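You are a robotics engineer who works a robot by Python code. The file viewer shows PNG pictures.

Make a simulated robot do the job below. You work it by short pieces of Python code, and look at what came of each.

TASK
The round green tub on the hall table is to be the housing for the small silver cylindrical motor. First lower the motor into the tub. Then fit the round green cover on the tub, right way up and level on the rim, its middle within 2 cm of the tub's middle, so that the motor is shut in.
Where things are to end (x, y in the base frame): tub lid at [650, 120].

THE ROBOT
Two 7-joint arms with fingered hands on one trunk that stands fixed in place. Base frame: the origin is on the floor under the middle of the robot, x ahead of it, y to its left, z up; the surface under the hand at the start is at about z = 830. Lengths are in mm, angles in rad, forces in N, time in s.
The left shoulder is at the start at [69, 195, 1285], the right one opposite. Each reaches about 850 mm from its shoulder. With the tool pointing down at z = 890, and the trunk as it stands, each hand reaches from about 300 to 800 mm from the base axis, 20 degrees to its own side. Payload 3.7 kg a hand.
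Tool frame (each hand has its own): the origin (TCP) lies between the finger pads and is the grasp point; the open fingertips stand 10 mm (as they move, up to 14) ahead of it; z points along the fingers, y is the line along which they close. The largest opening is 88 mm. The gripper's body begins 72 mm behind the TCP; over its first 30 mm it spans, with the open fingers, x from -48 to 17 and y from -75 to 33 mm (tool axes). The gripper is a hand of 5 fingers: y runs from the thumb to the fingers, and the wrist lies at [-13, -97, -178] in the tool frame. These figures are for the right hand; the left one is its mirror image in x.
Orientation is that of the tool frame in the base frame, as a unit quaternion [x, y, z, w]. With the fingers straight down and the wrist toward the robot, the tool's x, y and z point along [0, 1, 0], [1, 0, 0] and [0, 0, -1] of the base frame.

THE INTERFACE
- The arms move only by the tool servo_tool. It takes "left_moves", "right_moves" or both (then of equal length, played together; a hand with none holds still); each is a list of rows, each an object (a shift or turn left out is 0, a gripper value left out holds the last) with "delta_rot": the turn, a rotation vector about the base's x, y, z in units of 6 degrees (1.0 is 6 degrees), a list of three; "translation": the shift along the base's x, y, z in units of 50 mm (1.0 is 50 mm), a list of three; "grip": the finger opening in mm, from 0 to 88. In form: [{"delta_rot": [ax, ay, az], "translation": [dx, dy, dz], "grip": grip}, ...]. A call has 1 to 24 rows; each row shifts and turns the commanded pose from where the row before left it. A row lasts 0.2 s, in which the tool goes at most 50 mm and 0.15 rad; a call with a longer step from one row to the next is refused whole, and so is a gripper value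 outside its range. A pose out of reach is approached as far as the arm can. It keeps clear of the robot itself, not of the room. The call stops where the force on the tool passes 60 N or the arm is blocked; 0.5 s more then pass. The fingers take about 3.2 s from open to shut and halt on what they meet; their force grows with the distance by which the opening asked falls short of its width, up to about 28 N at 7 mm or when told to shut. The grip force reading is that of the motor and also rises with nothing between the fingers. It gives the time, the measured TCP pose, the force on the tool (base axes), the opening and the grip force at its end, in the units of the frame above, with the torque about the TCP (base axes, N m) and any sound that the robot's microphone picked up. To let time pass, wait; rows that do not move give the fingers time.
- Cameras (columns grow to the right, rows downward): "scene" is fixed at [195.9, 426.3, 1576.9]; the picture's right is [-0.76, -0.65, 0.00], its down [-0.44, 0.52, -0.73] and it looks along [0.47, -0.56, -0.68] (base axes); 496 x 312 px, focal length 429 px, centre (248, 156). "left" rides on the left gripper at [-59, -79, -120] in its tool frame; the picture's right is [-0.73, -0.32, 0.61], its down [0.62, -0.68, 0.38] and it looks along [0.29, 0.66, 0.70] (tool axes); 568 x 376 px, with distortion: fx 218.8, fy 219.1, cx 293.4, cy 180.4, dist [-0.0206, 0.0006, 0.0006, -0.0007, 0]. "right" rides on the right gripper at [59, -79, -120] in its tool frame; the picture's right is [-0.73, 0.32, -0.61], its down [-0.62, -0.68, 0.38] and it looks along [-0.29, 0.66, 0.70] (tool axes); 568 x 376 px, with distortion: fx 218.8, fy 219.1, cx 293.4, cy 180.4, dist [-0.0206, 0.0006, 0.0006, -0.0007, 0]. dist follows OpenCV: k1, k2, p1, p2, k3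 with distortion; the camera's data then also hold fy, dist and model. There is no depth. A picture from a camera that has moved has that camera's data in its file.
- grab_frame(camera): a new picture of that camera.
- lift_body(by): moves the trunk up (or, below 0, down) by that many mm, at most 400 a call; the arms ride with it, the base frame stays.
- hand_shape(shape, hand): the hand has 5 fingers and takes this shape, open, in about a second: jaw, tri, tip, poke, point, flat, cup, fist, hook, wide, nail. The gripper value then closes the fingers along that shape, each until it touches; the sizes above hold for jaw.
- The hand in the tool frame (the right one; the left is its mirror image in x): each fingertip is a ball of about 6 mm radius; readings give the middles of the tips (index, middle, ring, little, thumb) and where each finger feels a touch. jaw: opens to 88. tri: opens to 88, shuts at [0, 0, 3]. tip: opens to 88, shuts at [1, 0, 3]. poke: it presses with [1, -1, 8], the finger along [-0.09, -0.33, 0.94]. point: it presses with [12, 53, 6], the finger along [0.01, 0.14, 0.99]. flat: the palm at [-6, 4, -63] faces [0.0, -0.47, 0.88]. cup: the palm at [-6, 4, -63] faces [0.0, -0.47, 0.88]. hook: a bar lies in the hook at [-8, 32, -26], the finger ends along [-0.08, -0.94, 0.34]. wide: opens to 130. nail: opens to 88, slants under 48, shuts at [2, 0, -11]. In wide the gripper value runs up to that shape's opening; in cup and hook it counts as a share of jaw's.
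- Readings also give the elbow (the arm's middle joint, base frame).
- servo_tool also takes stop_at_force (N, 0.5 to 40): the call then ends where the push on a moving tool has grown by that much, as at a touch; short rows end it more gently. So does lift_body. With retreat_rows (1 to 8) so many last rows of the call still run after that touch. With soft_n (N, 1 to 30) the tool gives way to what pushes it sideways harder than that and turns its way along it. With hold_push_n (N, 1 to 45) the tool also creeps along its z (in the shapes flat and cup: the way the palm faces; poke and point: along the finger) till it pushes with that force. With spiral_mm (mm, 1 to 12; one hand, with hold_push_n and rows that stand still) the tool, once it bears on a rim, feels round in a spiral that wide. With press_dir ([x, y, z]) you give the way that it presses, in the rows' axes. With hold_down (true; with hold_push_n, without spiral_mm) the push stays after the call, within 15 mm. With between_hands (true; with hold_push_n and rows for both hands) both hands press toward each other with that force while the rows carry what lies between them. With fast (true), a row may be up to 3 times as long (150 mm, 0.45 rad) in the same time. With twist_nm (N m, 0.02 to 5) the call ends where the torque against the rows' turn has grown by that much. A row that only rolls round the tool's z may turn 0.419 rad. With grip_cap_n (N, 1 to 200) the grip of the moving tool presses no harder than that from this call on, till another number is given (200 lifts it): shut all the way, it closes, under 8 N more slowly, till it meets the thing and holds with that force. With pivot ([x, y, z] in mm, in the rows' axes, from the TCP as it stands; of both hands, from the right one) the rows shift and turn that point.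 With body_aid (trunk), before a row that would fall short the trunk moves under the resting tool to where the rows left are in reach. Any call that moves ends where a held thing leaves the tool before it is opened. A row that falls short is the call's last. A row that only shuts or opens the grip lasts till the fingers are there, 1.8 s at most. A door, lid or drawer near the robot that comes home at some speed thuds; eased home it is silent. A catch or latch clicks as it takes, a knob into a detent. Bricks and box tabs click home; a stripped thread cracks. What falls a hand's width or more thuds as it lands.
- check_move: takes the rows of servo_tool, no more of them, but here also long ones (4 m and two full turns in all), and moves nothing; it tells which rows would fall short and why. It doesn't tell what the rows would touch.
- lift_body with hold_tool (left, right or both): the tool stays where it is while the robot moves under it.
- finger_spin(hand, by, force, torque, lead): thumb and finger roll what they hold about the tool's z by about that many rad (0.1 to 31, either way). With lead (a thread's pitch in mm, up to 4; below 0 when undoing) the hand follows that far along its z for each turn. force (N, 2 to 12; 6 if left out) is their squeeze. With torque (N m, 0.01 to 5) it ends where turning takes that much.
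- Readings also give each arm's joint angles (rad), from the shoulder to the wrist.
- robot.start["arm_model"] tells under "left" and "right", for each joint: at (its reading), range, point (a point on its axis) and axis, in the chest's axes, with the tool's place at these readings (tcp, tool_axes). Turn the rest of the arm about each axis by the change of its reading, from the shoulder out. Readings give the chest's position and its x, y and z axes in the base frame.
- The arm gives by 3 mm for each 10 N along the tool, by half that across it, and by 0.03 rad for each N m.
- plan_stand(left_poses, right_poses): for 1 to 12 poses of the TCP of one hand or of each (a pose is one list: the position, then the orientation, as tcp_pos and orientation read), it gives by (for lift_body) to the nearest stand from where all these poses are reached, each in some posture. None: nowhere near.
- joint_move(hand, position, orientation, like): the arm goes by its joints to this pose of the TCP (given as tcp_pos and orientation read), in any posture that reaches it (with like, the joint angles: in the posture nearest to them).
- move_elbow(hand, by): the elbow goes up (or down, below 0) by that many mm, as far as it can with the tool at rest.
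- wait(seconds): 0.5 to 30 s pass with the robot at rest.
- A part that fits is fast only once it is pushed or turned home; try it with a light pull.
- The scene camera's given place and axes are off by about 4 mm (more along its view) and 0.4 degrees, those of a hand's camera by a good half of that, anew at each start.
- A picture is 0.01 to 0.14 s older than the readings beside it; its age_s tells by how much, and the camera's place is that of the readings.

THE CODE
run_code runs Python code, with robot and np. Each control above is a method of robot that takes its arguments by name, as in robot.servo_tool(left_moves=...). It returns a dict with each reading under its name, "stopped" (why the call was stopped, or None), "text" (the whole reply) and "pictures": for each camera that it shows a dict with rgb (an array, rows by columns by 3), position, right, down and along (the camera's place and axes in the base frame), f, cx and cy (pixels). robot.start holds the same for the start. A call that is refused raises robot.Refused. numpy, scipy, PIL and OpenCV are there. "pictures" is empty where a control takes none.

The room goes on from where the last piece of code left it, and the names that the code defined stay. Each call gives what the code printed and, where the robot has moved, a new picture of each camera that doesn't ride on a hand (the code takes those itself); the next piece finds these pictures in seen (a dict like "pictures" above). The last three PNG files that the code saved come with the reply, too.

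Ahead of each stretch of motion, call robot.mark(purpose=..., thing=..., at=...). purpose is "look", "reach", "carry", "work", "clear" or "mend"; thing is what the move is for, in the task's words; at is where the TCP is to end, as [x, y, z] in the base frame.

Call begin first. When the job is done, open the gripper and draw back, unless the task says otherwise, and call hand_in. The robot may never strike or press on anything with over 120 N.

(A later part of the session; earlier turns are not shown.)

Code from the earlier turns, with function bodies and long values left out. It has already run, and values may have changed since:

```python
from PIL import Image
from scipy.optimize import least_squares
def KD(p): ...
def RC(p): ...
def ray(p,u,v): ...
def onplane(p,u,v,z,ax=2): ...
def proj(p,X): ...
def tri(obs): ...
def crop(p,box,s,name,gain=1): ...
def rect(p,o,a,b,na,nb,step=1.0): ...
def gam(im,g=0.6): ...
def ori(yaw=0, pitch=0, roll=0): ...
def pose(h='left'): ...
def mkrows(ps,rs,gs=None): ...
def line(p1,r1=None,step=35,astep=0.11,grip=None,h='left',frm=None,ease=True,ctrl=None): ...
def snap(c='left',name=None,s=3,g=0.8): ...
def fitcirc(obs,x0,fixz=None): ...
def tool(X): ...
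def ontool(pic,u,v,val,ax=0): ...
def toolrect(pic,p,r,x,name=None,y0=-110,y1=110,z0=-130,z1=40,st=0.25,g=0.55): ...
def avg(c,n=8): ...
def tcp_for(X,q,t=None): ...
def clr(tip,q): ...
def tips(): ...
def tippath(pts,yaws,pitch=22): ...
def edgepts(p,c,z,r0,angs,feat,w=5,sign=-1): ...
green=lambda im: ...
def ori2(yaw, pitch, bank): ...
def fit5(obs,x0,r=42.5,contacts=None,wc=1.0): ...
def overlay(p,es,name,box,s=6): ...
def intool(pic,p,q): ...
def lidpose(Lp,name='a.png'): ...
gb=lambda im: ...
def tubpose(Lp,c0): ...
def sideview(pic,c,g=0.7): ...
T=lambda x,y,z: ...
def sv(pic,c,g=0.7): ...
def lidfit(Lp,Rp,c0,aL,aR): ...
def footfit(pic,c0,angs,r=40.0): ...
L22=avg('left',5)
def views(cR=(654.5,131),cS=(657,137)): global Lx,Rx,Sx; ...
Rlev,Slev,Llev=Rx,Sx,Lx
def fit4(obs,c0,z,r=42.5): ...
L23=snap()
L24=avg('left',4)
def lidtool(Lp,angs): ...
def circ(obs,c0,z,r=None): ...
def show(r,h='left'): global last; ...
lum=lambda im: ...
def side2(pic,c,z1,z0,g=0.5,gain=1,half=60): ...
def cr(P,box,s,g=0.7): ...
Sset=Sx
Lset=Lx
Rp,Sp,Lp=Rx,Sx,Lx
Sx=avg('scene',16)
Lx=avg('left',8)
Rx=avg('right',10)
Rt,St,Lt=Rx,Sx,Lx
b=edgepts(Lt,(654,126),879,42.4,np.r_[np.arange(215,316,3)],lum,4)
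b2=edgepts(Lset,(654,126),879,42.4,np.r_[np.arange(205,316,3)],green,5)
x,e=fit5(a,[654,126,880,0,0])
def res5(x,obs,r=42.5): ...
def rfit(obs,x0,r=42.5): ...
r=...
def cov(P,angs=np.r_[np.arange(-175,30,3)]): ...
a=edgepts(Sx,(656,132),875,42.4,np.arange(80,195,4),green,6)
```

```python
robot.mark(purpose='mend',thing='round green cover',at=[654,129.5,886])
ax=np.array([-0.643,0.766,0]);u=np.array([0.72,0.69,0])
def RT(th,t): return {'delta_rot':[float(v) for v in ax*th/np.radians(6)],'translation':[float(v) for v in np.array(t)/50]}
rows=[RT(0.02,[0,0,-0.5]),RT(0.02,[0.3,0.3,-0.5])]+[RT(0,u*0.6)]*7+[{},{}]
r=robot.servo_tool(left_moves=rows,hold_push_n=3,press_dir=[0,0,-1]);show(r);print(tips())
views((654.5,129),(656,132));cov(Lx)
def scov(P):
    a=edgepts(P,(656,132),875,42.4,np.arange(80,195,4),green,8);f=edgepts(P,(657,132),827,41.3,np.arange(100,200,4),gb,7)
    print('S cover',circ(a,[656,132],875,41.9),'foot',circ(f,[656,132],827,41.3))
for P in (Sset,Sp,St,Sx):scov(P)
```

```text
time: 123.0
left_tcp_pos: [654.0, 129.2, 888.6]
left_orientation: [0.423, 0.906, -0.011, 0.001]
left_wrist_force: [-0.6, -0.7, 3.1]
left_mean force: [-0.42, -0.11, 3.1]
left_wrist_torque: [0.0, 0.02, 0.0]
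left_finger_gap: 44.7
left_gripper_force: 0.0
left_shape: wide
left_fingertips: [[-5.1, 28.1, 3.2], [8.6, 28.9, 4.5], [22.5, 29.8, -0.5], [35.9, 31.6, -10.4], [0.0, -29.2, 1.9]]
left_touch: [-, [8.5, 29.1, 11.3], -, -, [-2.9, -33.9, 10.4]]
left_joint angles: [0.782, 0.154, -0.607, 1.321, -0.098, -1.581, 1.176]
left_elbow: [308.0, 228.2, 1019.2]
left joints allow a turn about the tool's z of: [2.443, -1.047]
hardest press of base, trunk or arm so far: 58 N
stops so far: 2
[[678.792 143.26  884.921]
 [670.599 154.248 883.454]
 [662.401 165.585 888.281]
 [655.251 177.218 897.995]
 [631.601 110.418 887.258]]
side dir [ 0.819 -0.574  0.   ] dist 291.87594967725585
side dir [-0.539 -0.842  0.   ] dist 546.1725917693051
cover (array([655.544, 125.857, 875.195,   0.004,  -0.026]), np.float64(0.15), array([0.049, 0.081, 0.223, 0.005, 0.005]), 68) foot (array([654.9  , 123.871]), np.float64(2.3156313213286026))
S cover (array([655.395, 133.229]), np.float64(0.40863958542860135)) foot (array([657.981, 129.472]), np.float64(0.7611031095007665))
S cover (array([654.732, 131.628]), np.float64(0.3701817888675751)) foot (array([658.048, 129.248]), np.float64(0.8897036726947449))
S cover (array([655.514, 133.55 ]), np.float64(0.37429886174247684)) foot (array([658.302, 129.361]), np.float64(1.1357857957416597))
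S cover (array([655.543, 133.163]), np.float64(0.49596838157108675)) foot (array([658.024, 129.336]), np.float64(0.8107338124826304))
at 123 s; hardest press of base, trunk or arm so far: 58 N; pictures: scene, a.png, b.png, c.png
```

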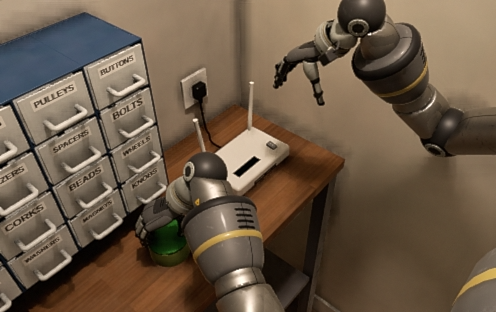

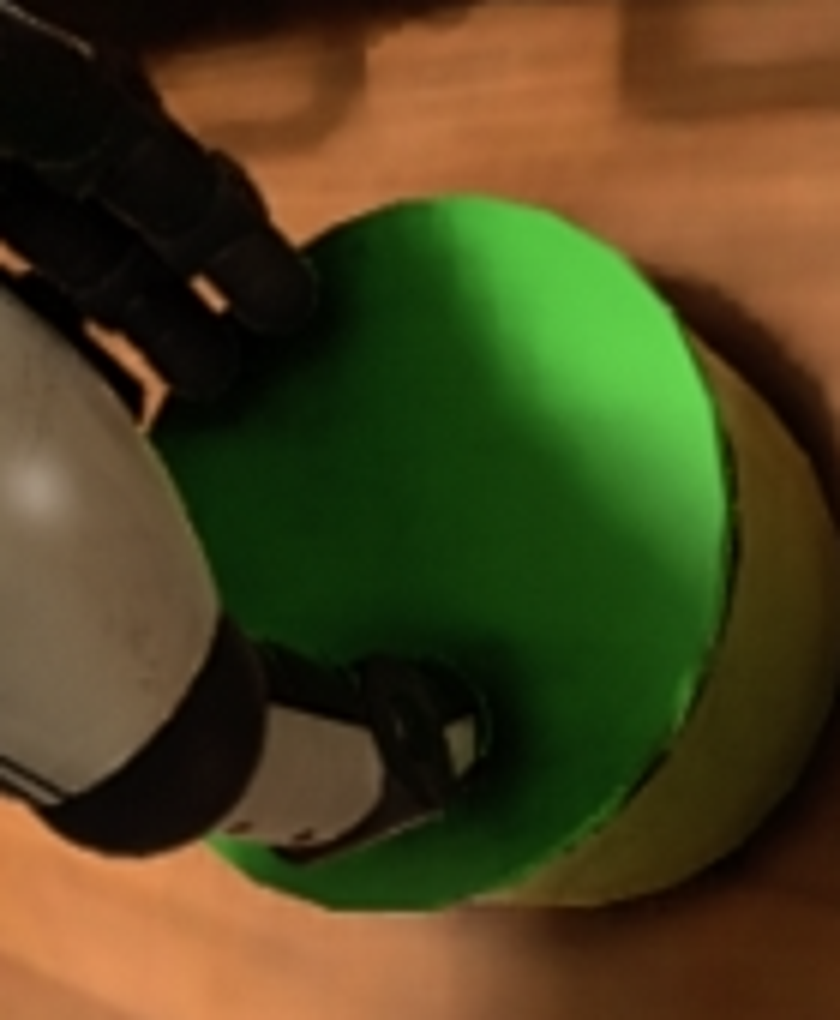

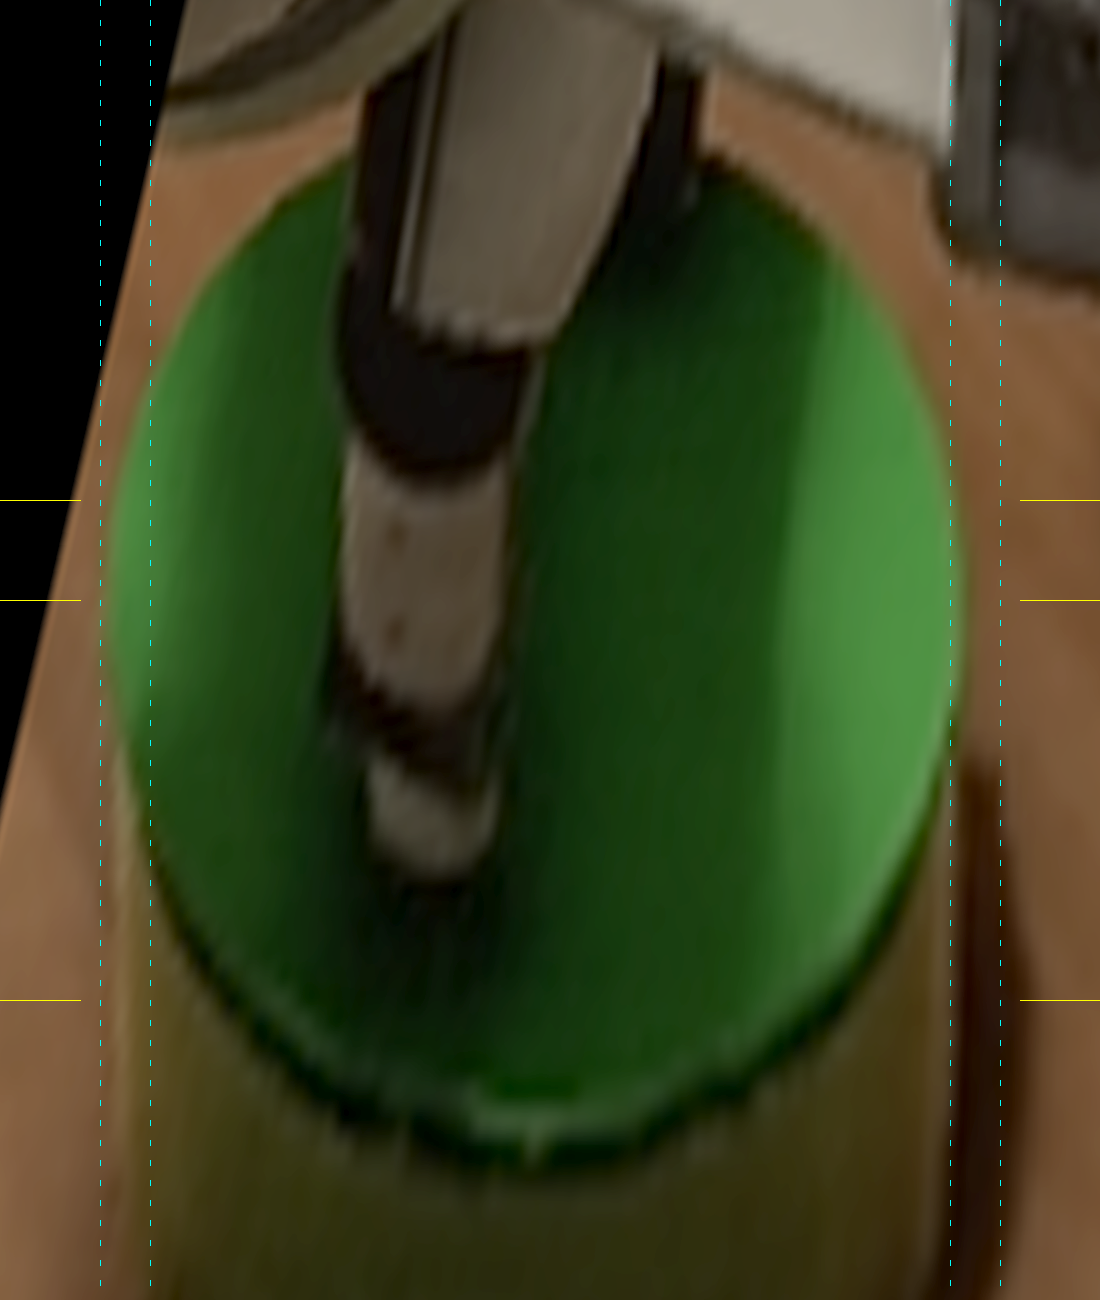

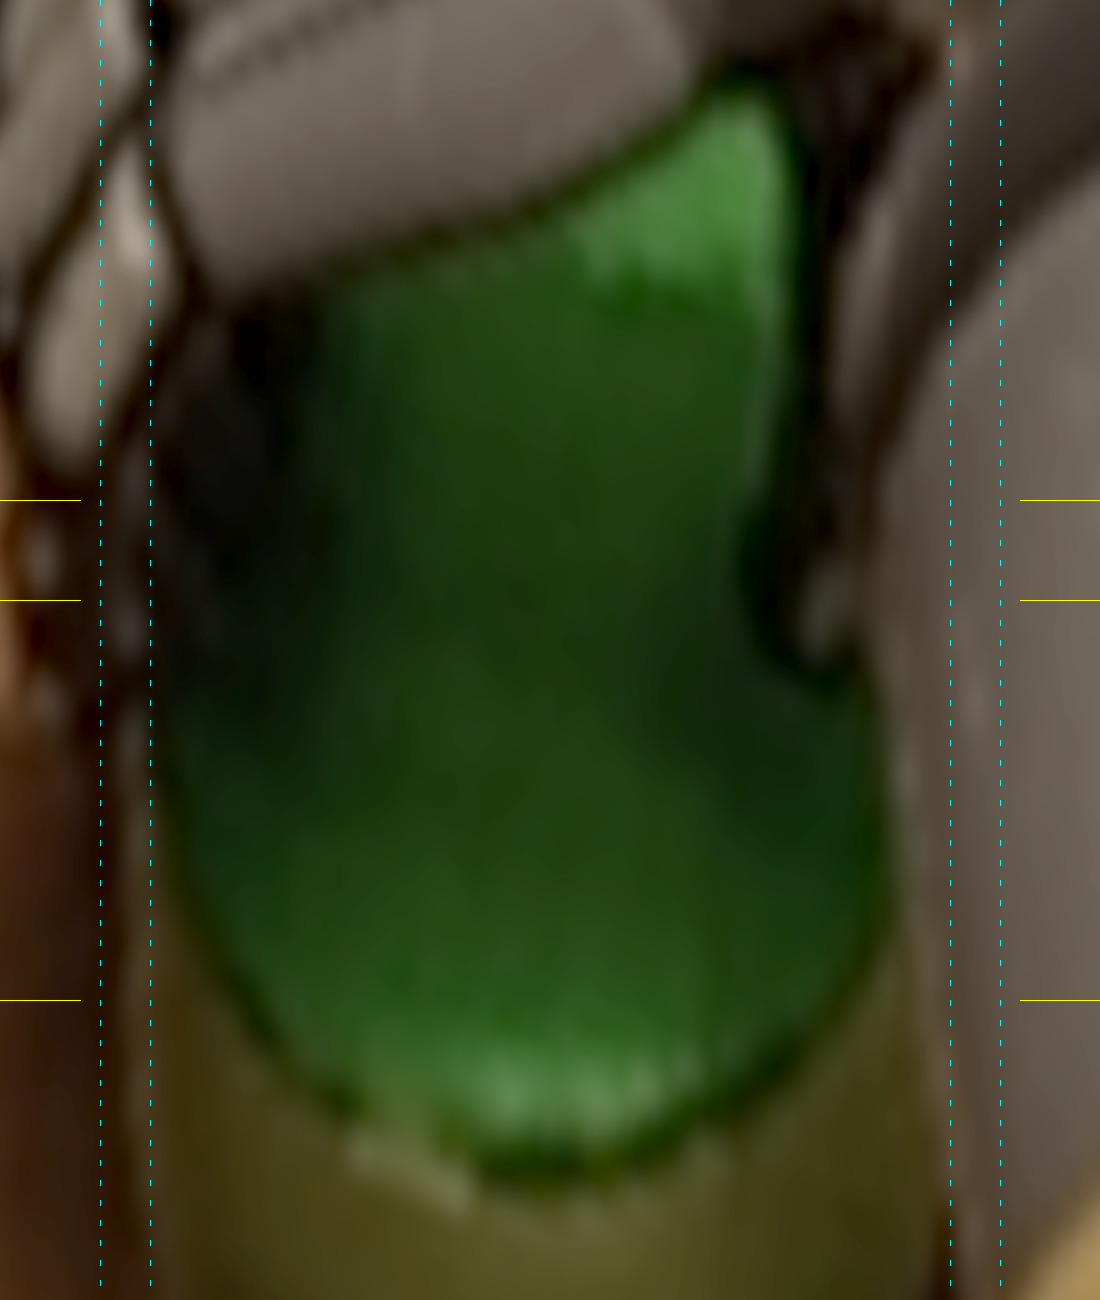

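```python
Rd,Sd,Ld=Rx,Sx,Lx
robot.mark(purpose='mend',thing='round green cover',at=[654.8,130,889.5])
u=np.array([0.62,0.78,0])
rows=[RT(-0.02,[0,0,0.3]),RT(-0.02,[0,0,0.3]),{}]+[RT(0,u*0.4)]*3+[{},{}]
r=robot.servo_tool(left_moves=rows,hold_push_n=3,press_dir=[0,0,-1]);show(r);print(tips())
views((654.5,129),(656,132));cov(Lx)
for P in (Sset,Sx):scov(P)
```

```text
time: 124.8
left_tcp_pos: [655.6, 131.2, 889.9]
left_orientation: [0.422, 0.906, 0.003, 0.008]
left_wrist_force: [-1.0, 0.2, 1.8]
left_mean force: [0.01, -0.67, 2.96]
left_wrist_torque: [-0.05, 0.0, -0.01]
left_finger_gap: 46.1
left_gripper_force: 0.1
left_shape: wide
left_fingertips: [[-5.1, 28.1, 3.2], [9.1, 29.4, 2.8], [22.5, 29.8, -0.5], [35.9, 31.6, -10.4], [0.0, -29.9, 2.4]]
left_touch: [-, -, -, -, [-2.9, -34.6, 9.2]]
left_joint angles: [0.773, 0.157, -0.62, 1.335, -0.124, -1.578, 1.189]
left_elbow: [305.9, 230.0, 1016.1]
left joints allow a turn about the tool's z of: [2.443, -1.047]
hardest press of base, trunk or arm so far: 58 N
stops so far: 2
[[680.443 145.373 887.104]
 [672.296 157.08  887.35 ]
 [663.925 167.599 890.494]
 [656.513 179.028 900.254]
 [632.756 111.958 887.136]]
side dir [ 0.819 -0.573  0.   ] dist 291.67934448637254
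side dir [-0.539 -0.842  0.   ] dist 546.1725917693051
cover (array([653.994, 126.718, 878.625,   0.027,  -0.002]), np.float64(0.13), array([0.057, 0.087, 0.254, 0.005, 0.005]), 69) foot (array([654.482, 124.801]), np.float64(0.4401572738442543))
S cover (array([655.395, 133.229]), np.float64(0.40863958542860135)) foot (array([657.981, 129.472]), np.float64(0.7611031095007665))
S cover (array([655.008, 133.382]), np.float64(0.2864727198540238)) foot (array([658.355, 129.451]), np.float64(0.5199581389385924))
at 125 s; hardest press of base, trunk or arm so far: 58 N; pictures: scene, a.png, b.png, c.png
```

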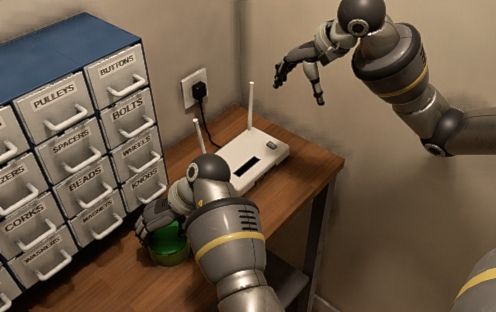

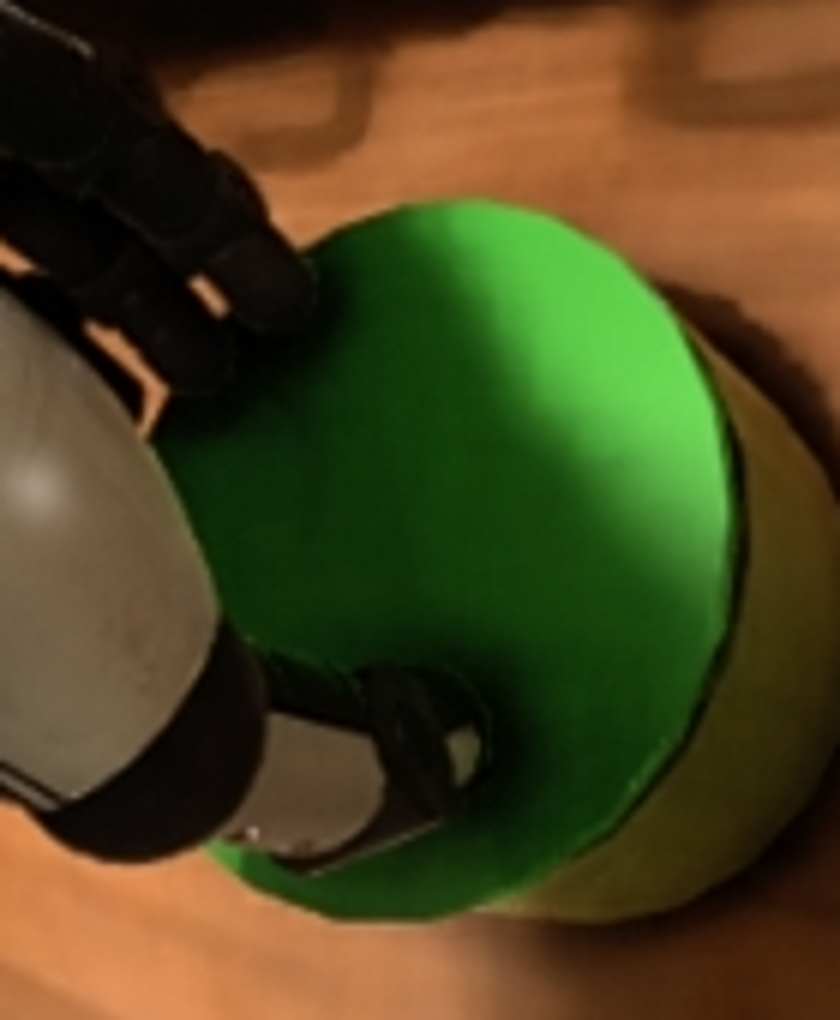

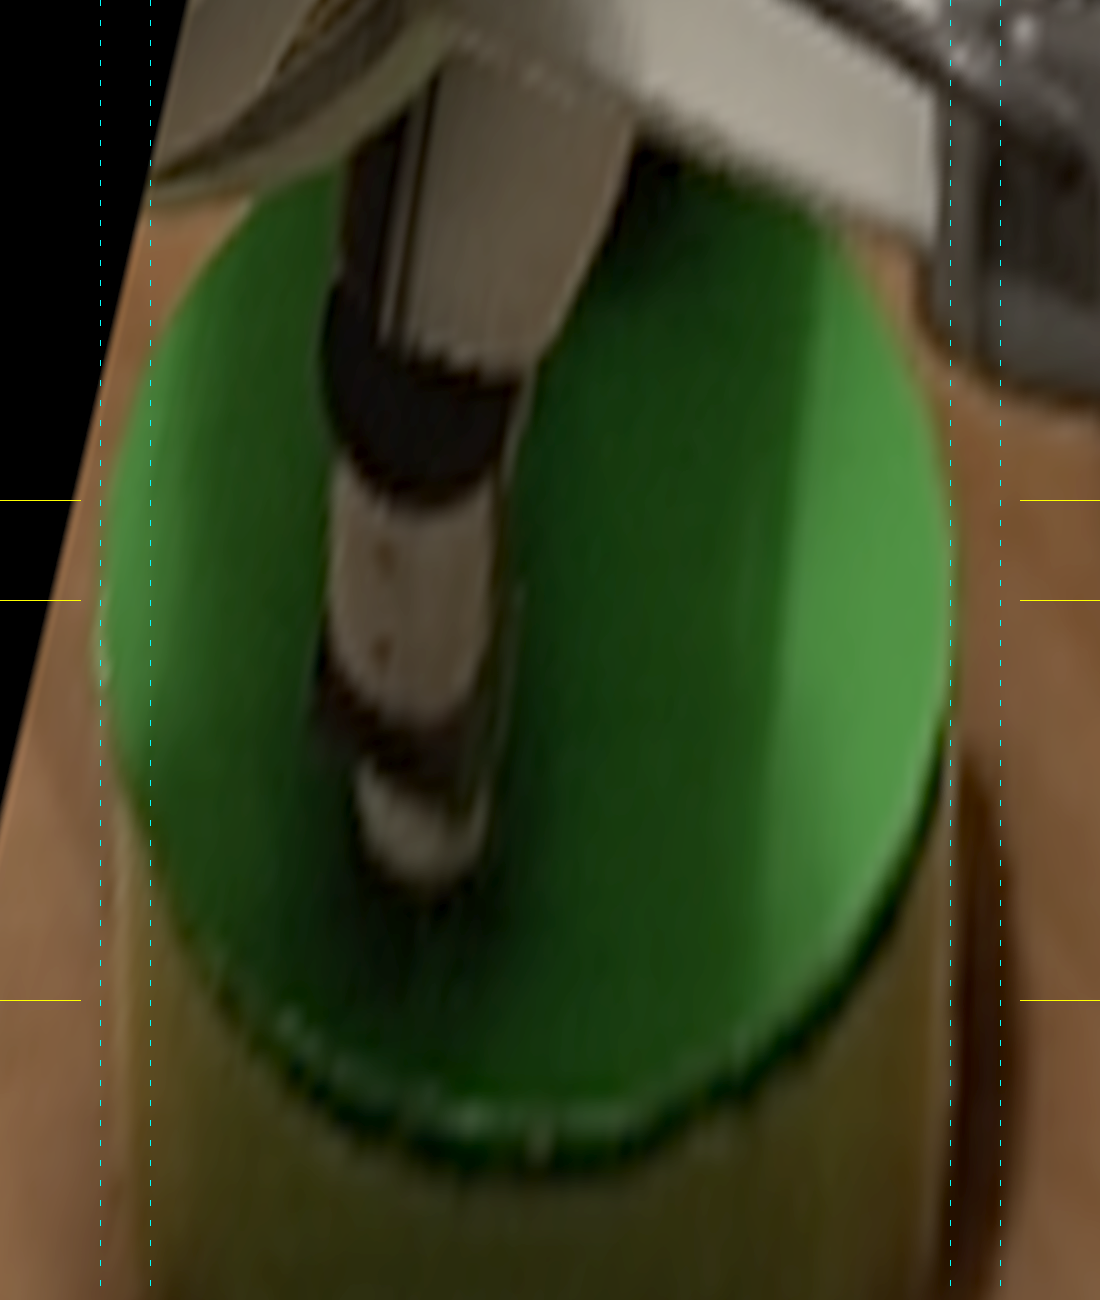

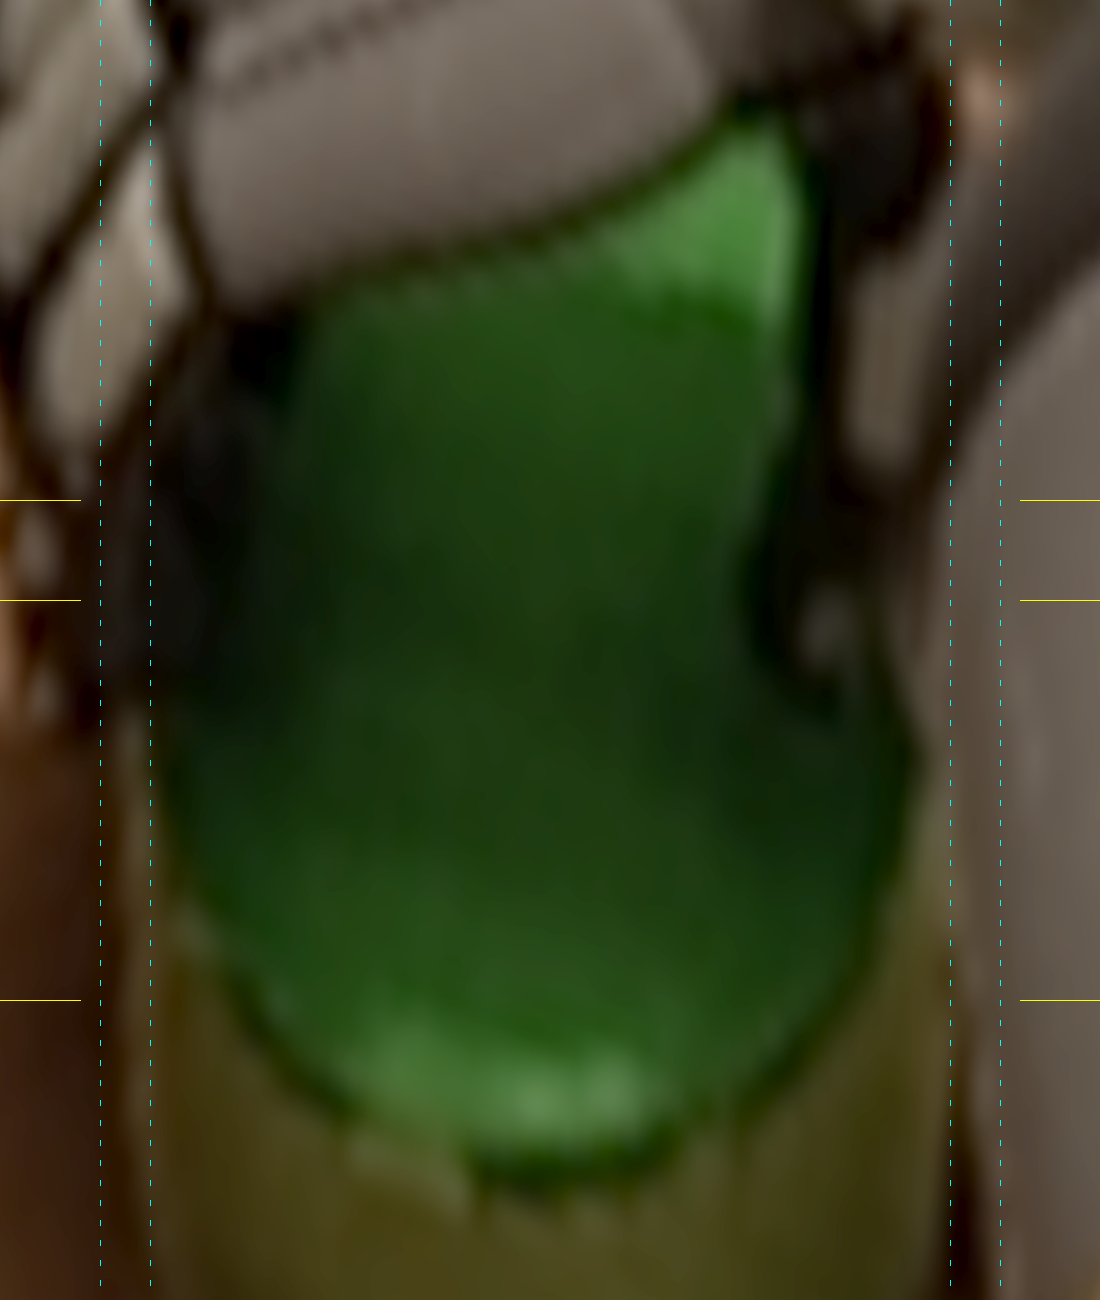

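```python
robot.mark(purpose='clear',thing='round green cover',at=[515,100,965])
r=robot.servo_tool(left_moves=[T(0,0,1.5),T(0,0,3),T(0,0,6),T(0,0,8)]);show(r)
views((654.5,129),(656,132));cov(Lx,np.arange(-175,45,3))
for P in (Sset,Sx):scov(P)
```

```text
time: 126.2
left_tcp_pos: [655.8, 132.7, 909.1]
left_orientation: [0.423, 0.906, 0.005, 0.008]
left_wrist_force: [-0.2, 1.3, -1.0]
left_wrist_torque: [0.0, 0.0, -0.02]
left_finger_gap: 45.8
left_gripper_force: 0.0
left_shape: wide
left_fingertips: [[-5.1, 28.1, 3.2], [9.1, 29.4, 2.8], [22.5, 29.8, -0.5], [35.9, 31.6, -10.4], [0.0, -29.9, 2.4]]
left_joint angles: [0.787, 0.161, -0.611, 1.377, -0.119, -1.623, 1.169]
left_elbow: [309.8, 231.4, 1019.6]
left joints allow a turn about the tool's z of: [2.618, -1.222]
hardest press of base, trunk or arm so far: 58 N
stops so far: 2
side dir [ 0.819 -0.573  0.   ] dist 291.54008300746574
side dir [-0.539 -0.842  0.   ] dist 546.1725917693051
cover (array([653.827, 126.25 , 877.241,   0.021,  -0.   ]), np.float64(0.14), array([0.055, 0.086, 0.255, 0.005, 0.004]), 74) foot (array([653.961, 123.944]), np.float64(1.347640795000303))
S cover (array([655.395, 133.229]), np.float64(0.40863958542860135)) foot (array([657.981, 129.472]), np.float64(0.7611031095007665))
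S cover (array([655.209, 133.343]), np.float64(0.22126491173593002)) foot (array([658.698, 129.601]), np.float64(0.8723755169980332))
at 126 s; hardest press of base, trunk or arm so far: 58 N; pictures: scene, a.png, b.png, c.png
```

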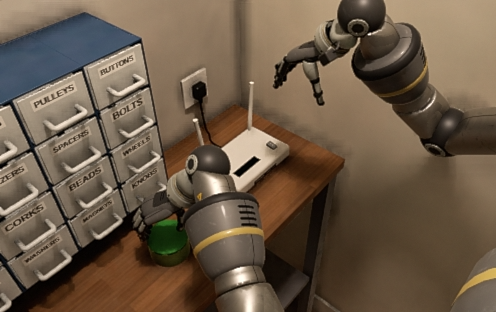

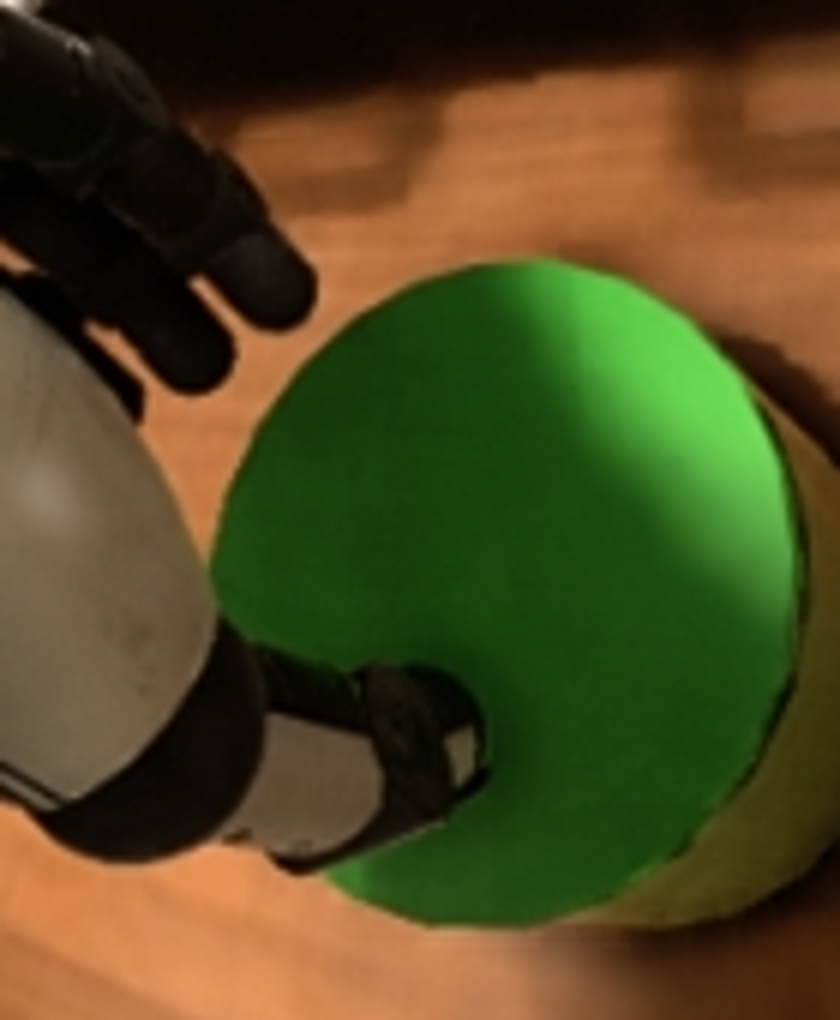

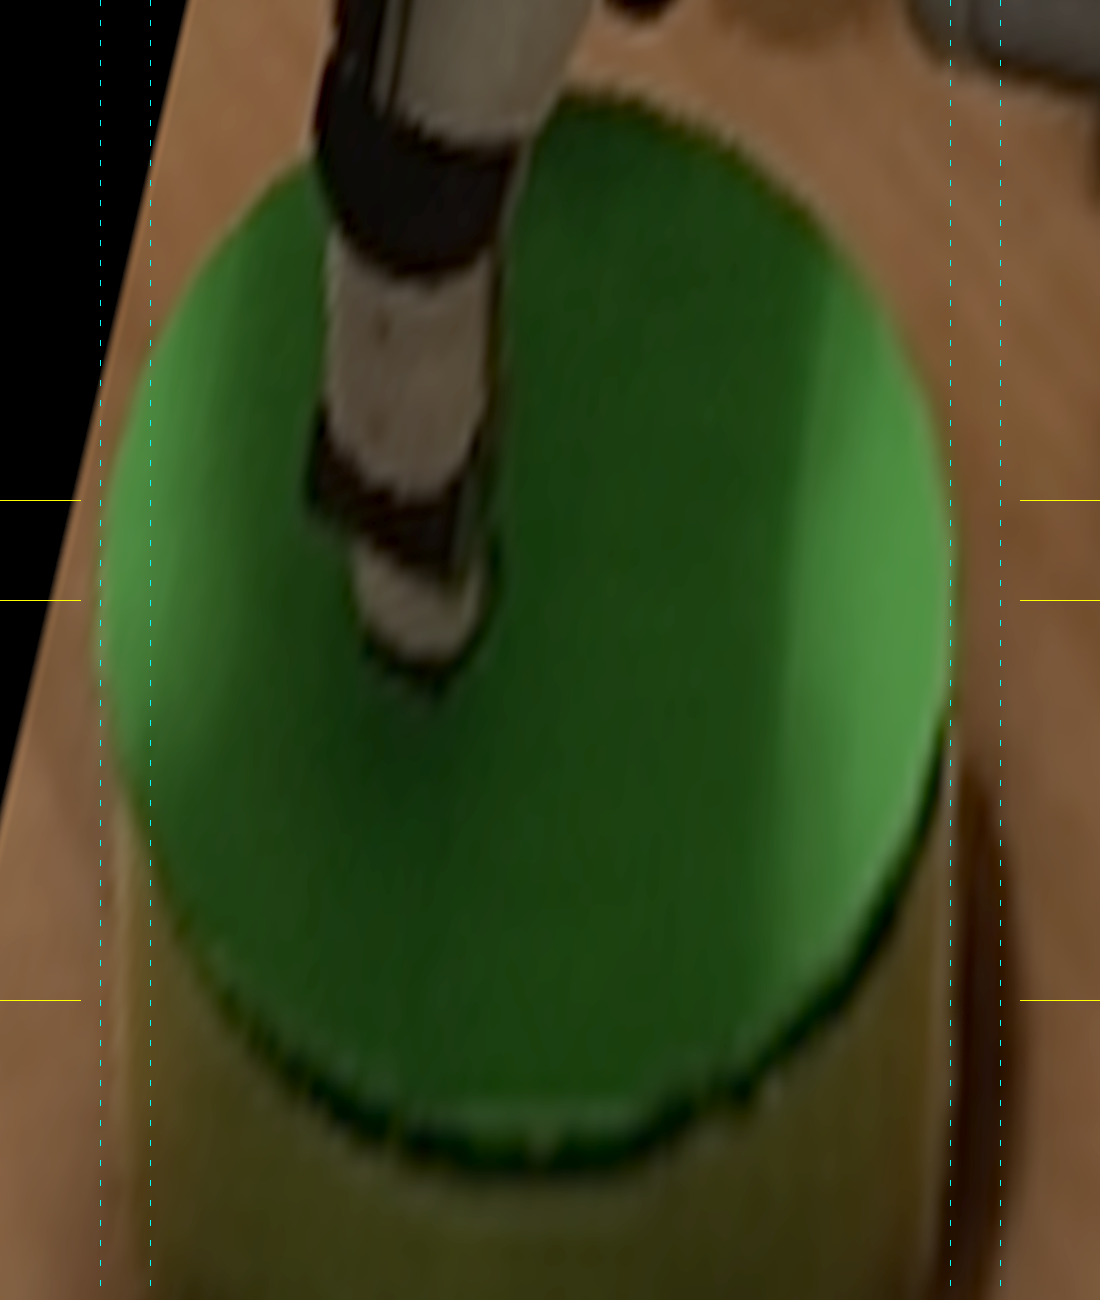

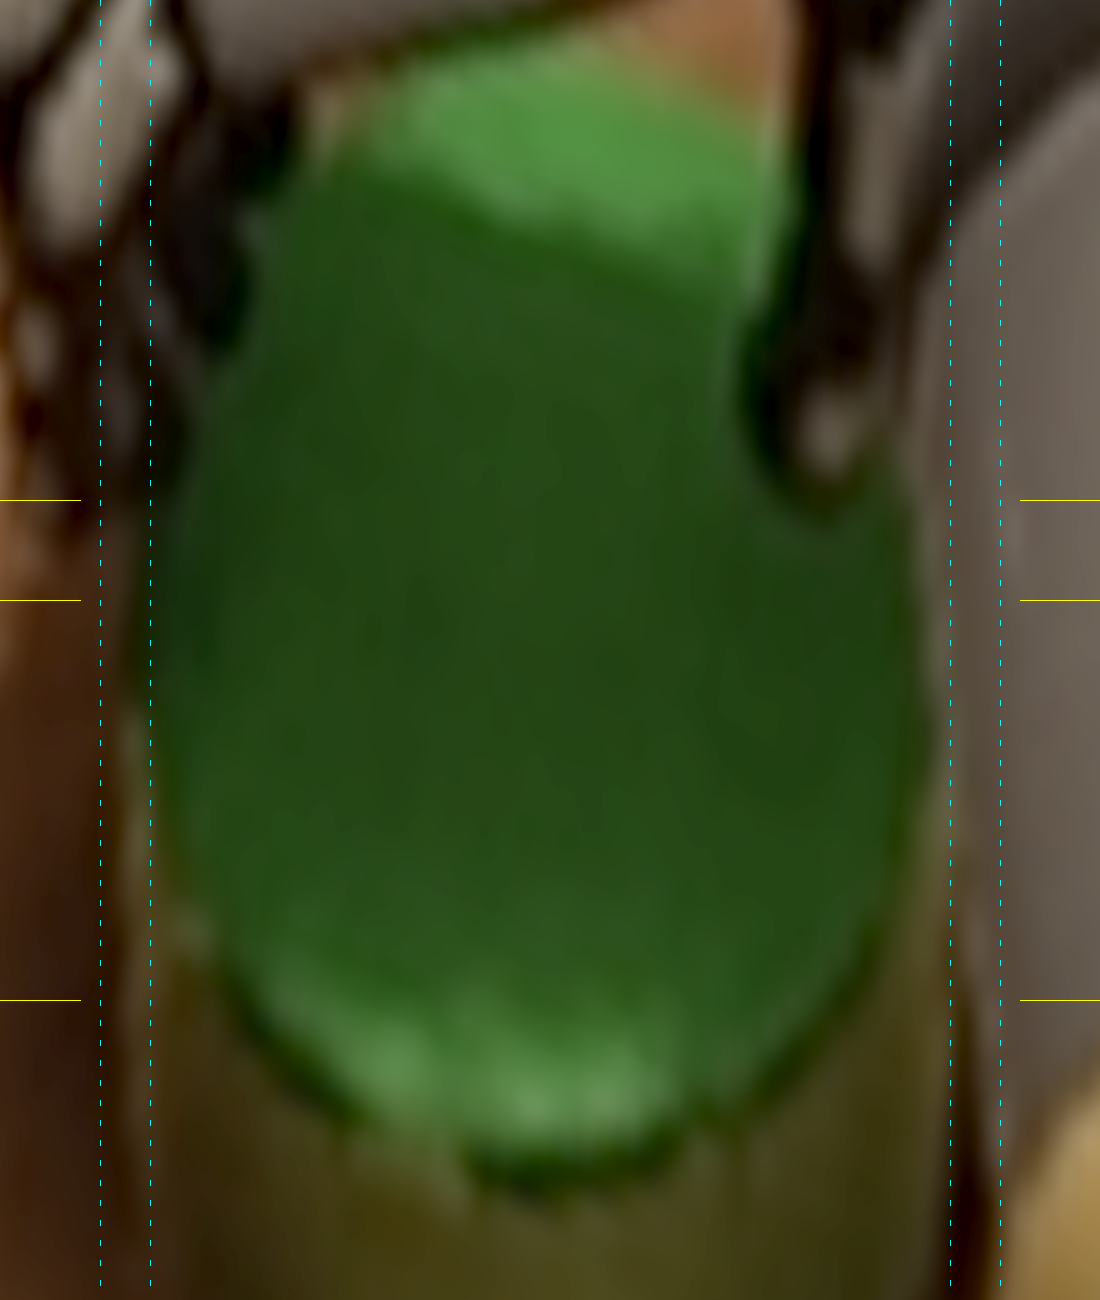

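```python
robot.mark(purpose='clear',thing='round green cover',at=[525,105,965])
rows=line([525,105,965],ori2(25,0,0),step=32,astep=0.1,ctrl=[[610,122,935]])
for i,row in enumerate(rows):
    if i>=1: row['grip']=88
ck=robot.check_move(left_moves=rows)['text'];print(ck)
if ck.startswith('every'):
    r=robot.servo_tool(left_moves=rows);show(r)
Sx=avg('scene',12);Rx=avg('right',8);Lx=avg('left',6)
crop(Sx,(0,0,496,312),3,'a.png',1.2)
crop(Lx,(0,0,568,376),2,'b.png',1.3)
Image.fromarray(np.hstack([sideview(Lx,np.array([654,126])),sideview(Sx,np.array([656,132]))])).save('c.png')
print('cover',rfit(edgepts(Lx,(654,126),879,42.4,np.arange(0,360,3),green,8),[654,126,879,0,0]))
print('foot',footfit(Lx,(654,125),np.arange(150,250,4))[:2]);scov(Sx)
```

```text
every row is in reach
left fingertips at the last pose, as now bent (base frame): [[552.0, 110.0, 960.0], [547.0, 123.0, 960.0], [542.0, 137.0, 963.0], [537.0, 149.0, 973.0], [498.0, 90.0, 961.0]]
time: 127.9
left_tcp_pos: [525.2, 104.8, 962.7]
left_orientation: [0.535, 0.845, 0.0, 0.002]
left_wrist_force: [-0.1, 0.4, 0.0]
left_wrist_torque: [0.0, -0.01, 0.02]
left_finger_gap: 86.9
left_gripper_force: 0.1
left_shape: wide
left_fingertips: [[-4.7, 47.5, 3.1], [9.9, 49.9, 3.3], [23.4, 51.2, 1.3], [36.2, 47.8, -15.9], [0.1, -49.5, 0.3]]
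left_joint angles: [0.59, 0.293, -0.654, 2.025, -0.045, -1.916, 1.03]
left_elbow: [251.2, 274.4, 985.5]
left joints allow a turn about the tool's z of: [4.538, -0.175]
hardest press of base, trunk or arm so far: 58 N
stops so far: 2
side dir [ 0.527 -0.85   0.   ] dist 206.21360284908462
side dir [-0.539 -0.842  0.   ] dist 546.1725917693051
cover (array([655.647, 126.509, 877.063,   0.005,   0.006]), np.float64(0.17), array([0.127, 0.081, 0.152, 0.001, 0.001]), 118)
foot (array([655.242, 125.291]), np.float64(0.330632791403438))
S cover (array([655.643, 133.371]), np.float64(0.8194752108065209)) foot (array([659.336, 130.107]), np.float64(0.4802660320118068))
at 128 s; hardest press of base, trunk or arm so far: 58 N; pictures: scene, a.png, b.png
```

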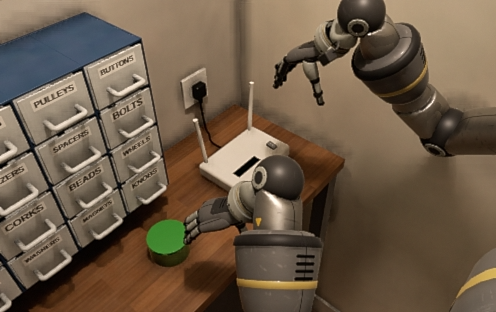

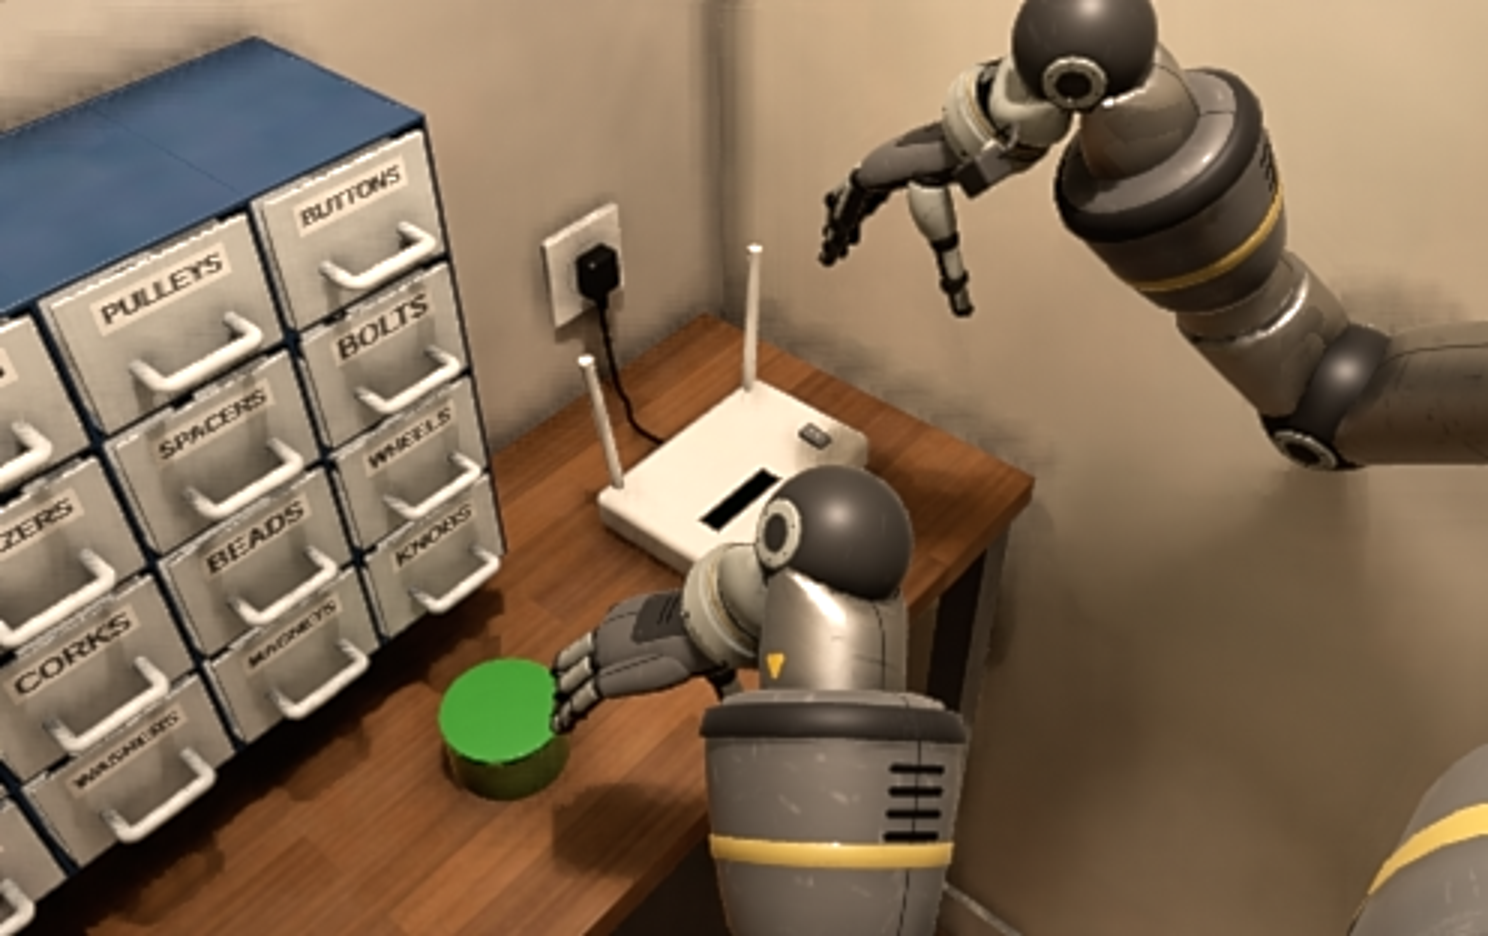

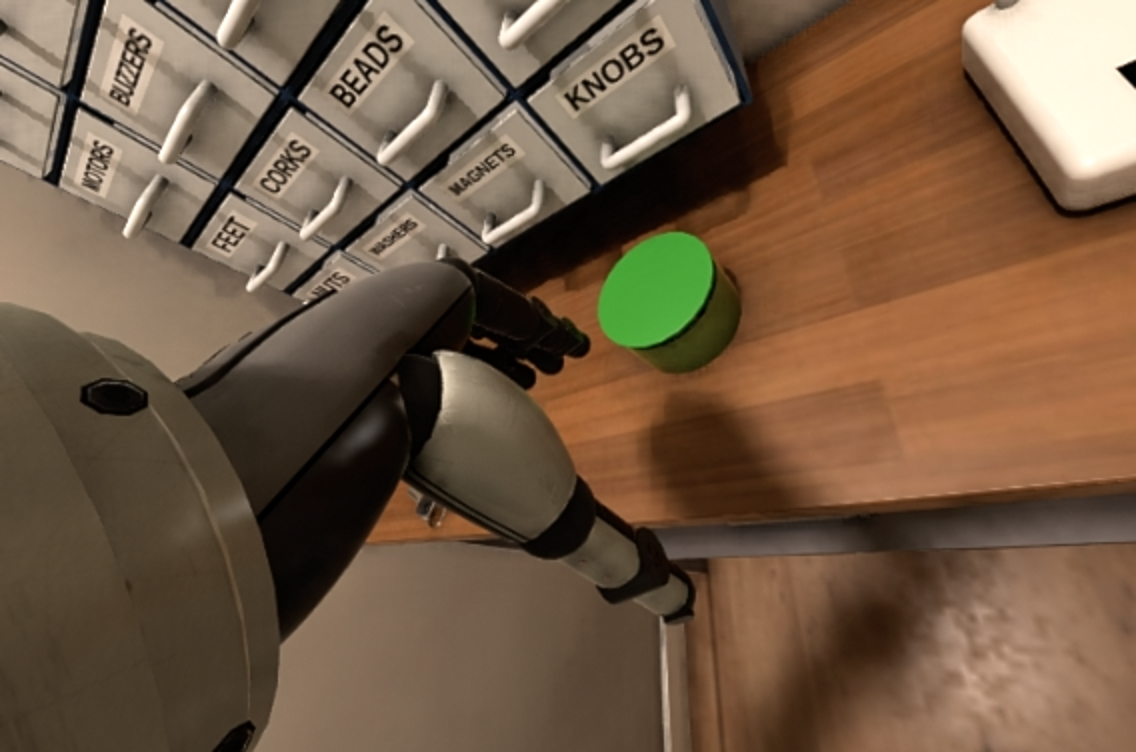

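Request:
hand_in()

```text
Handed in.
```

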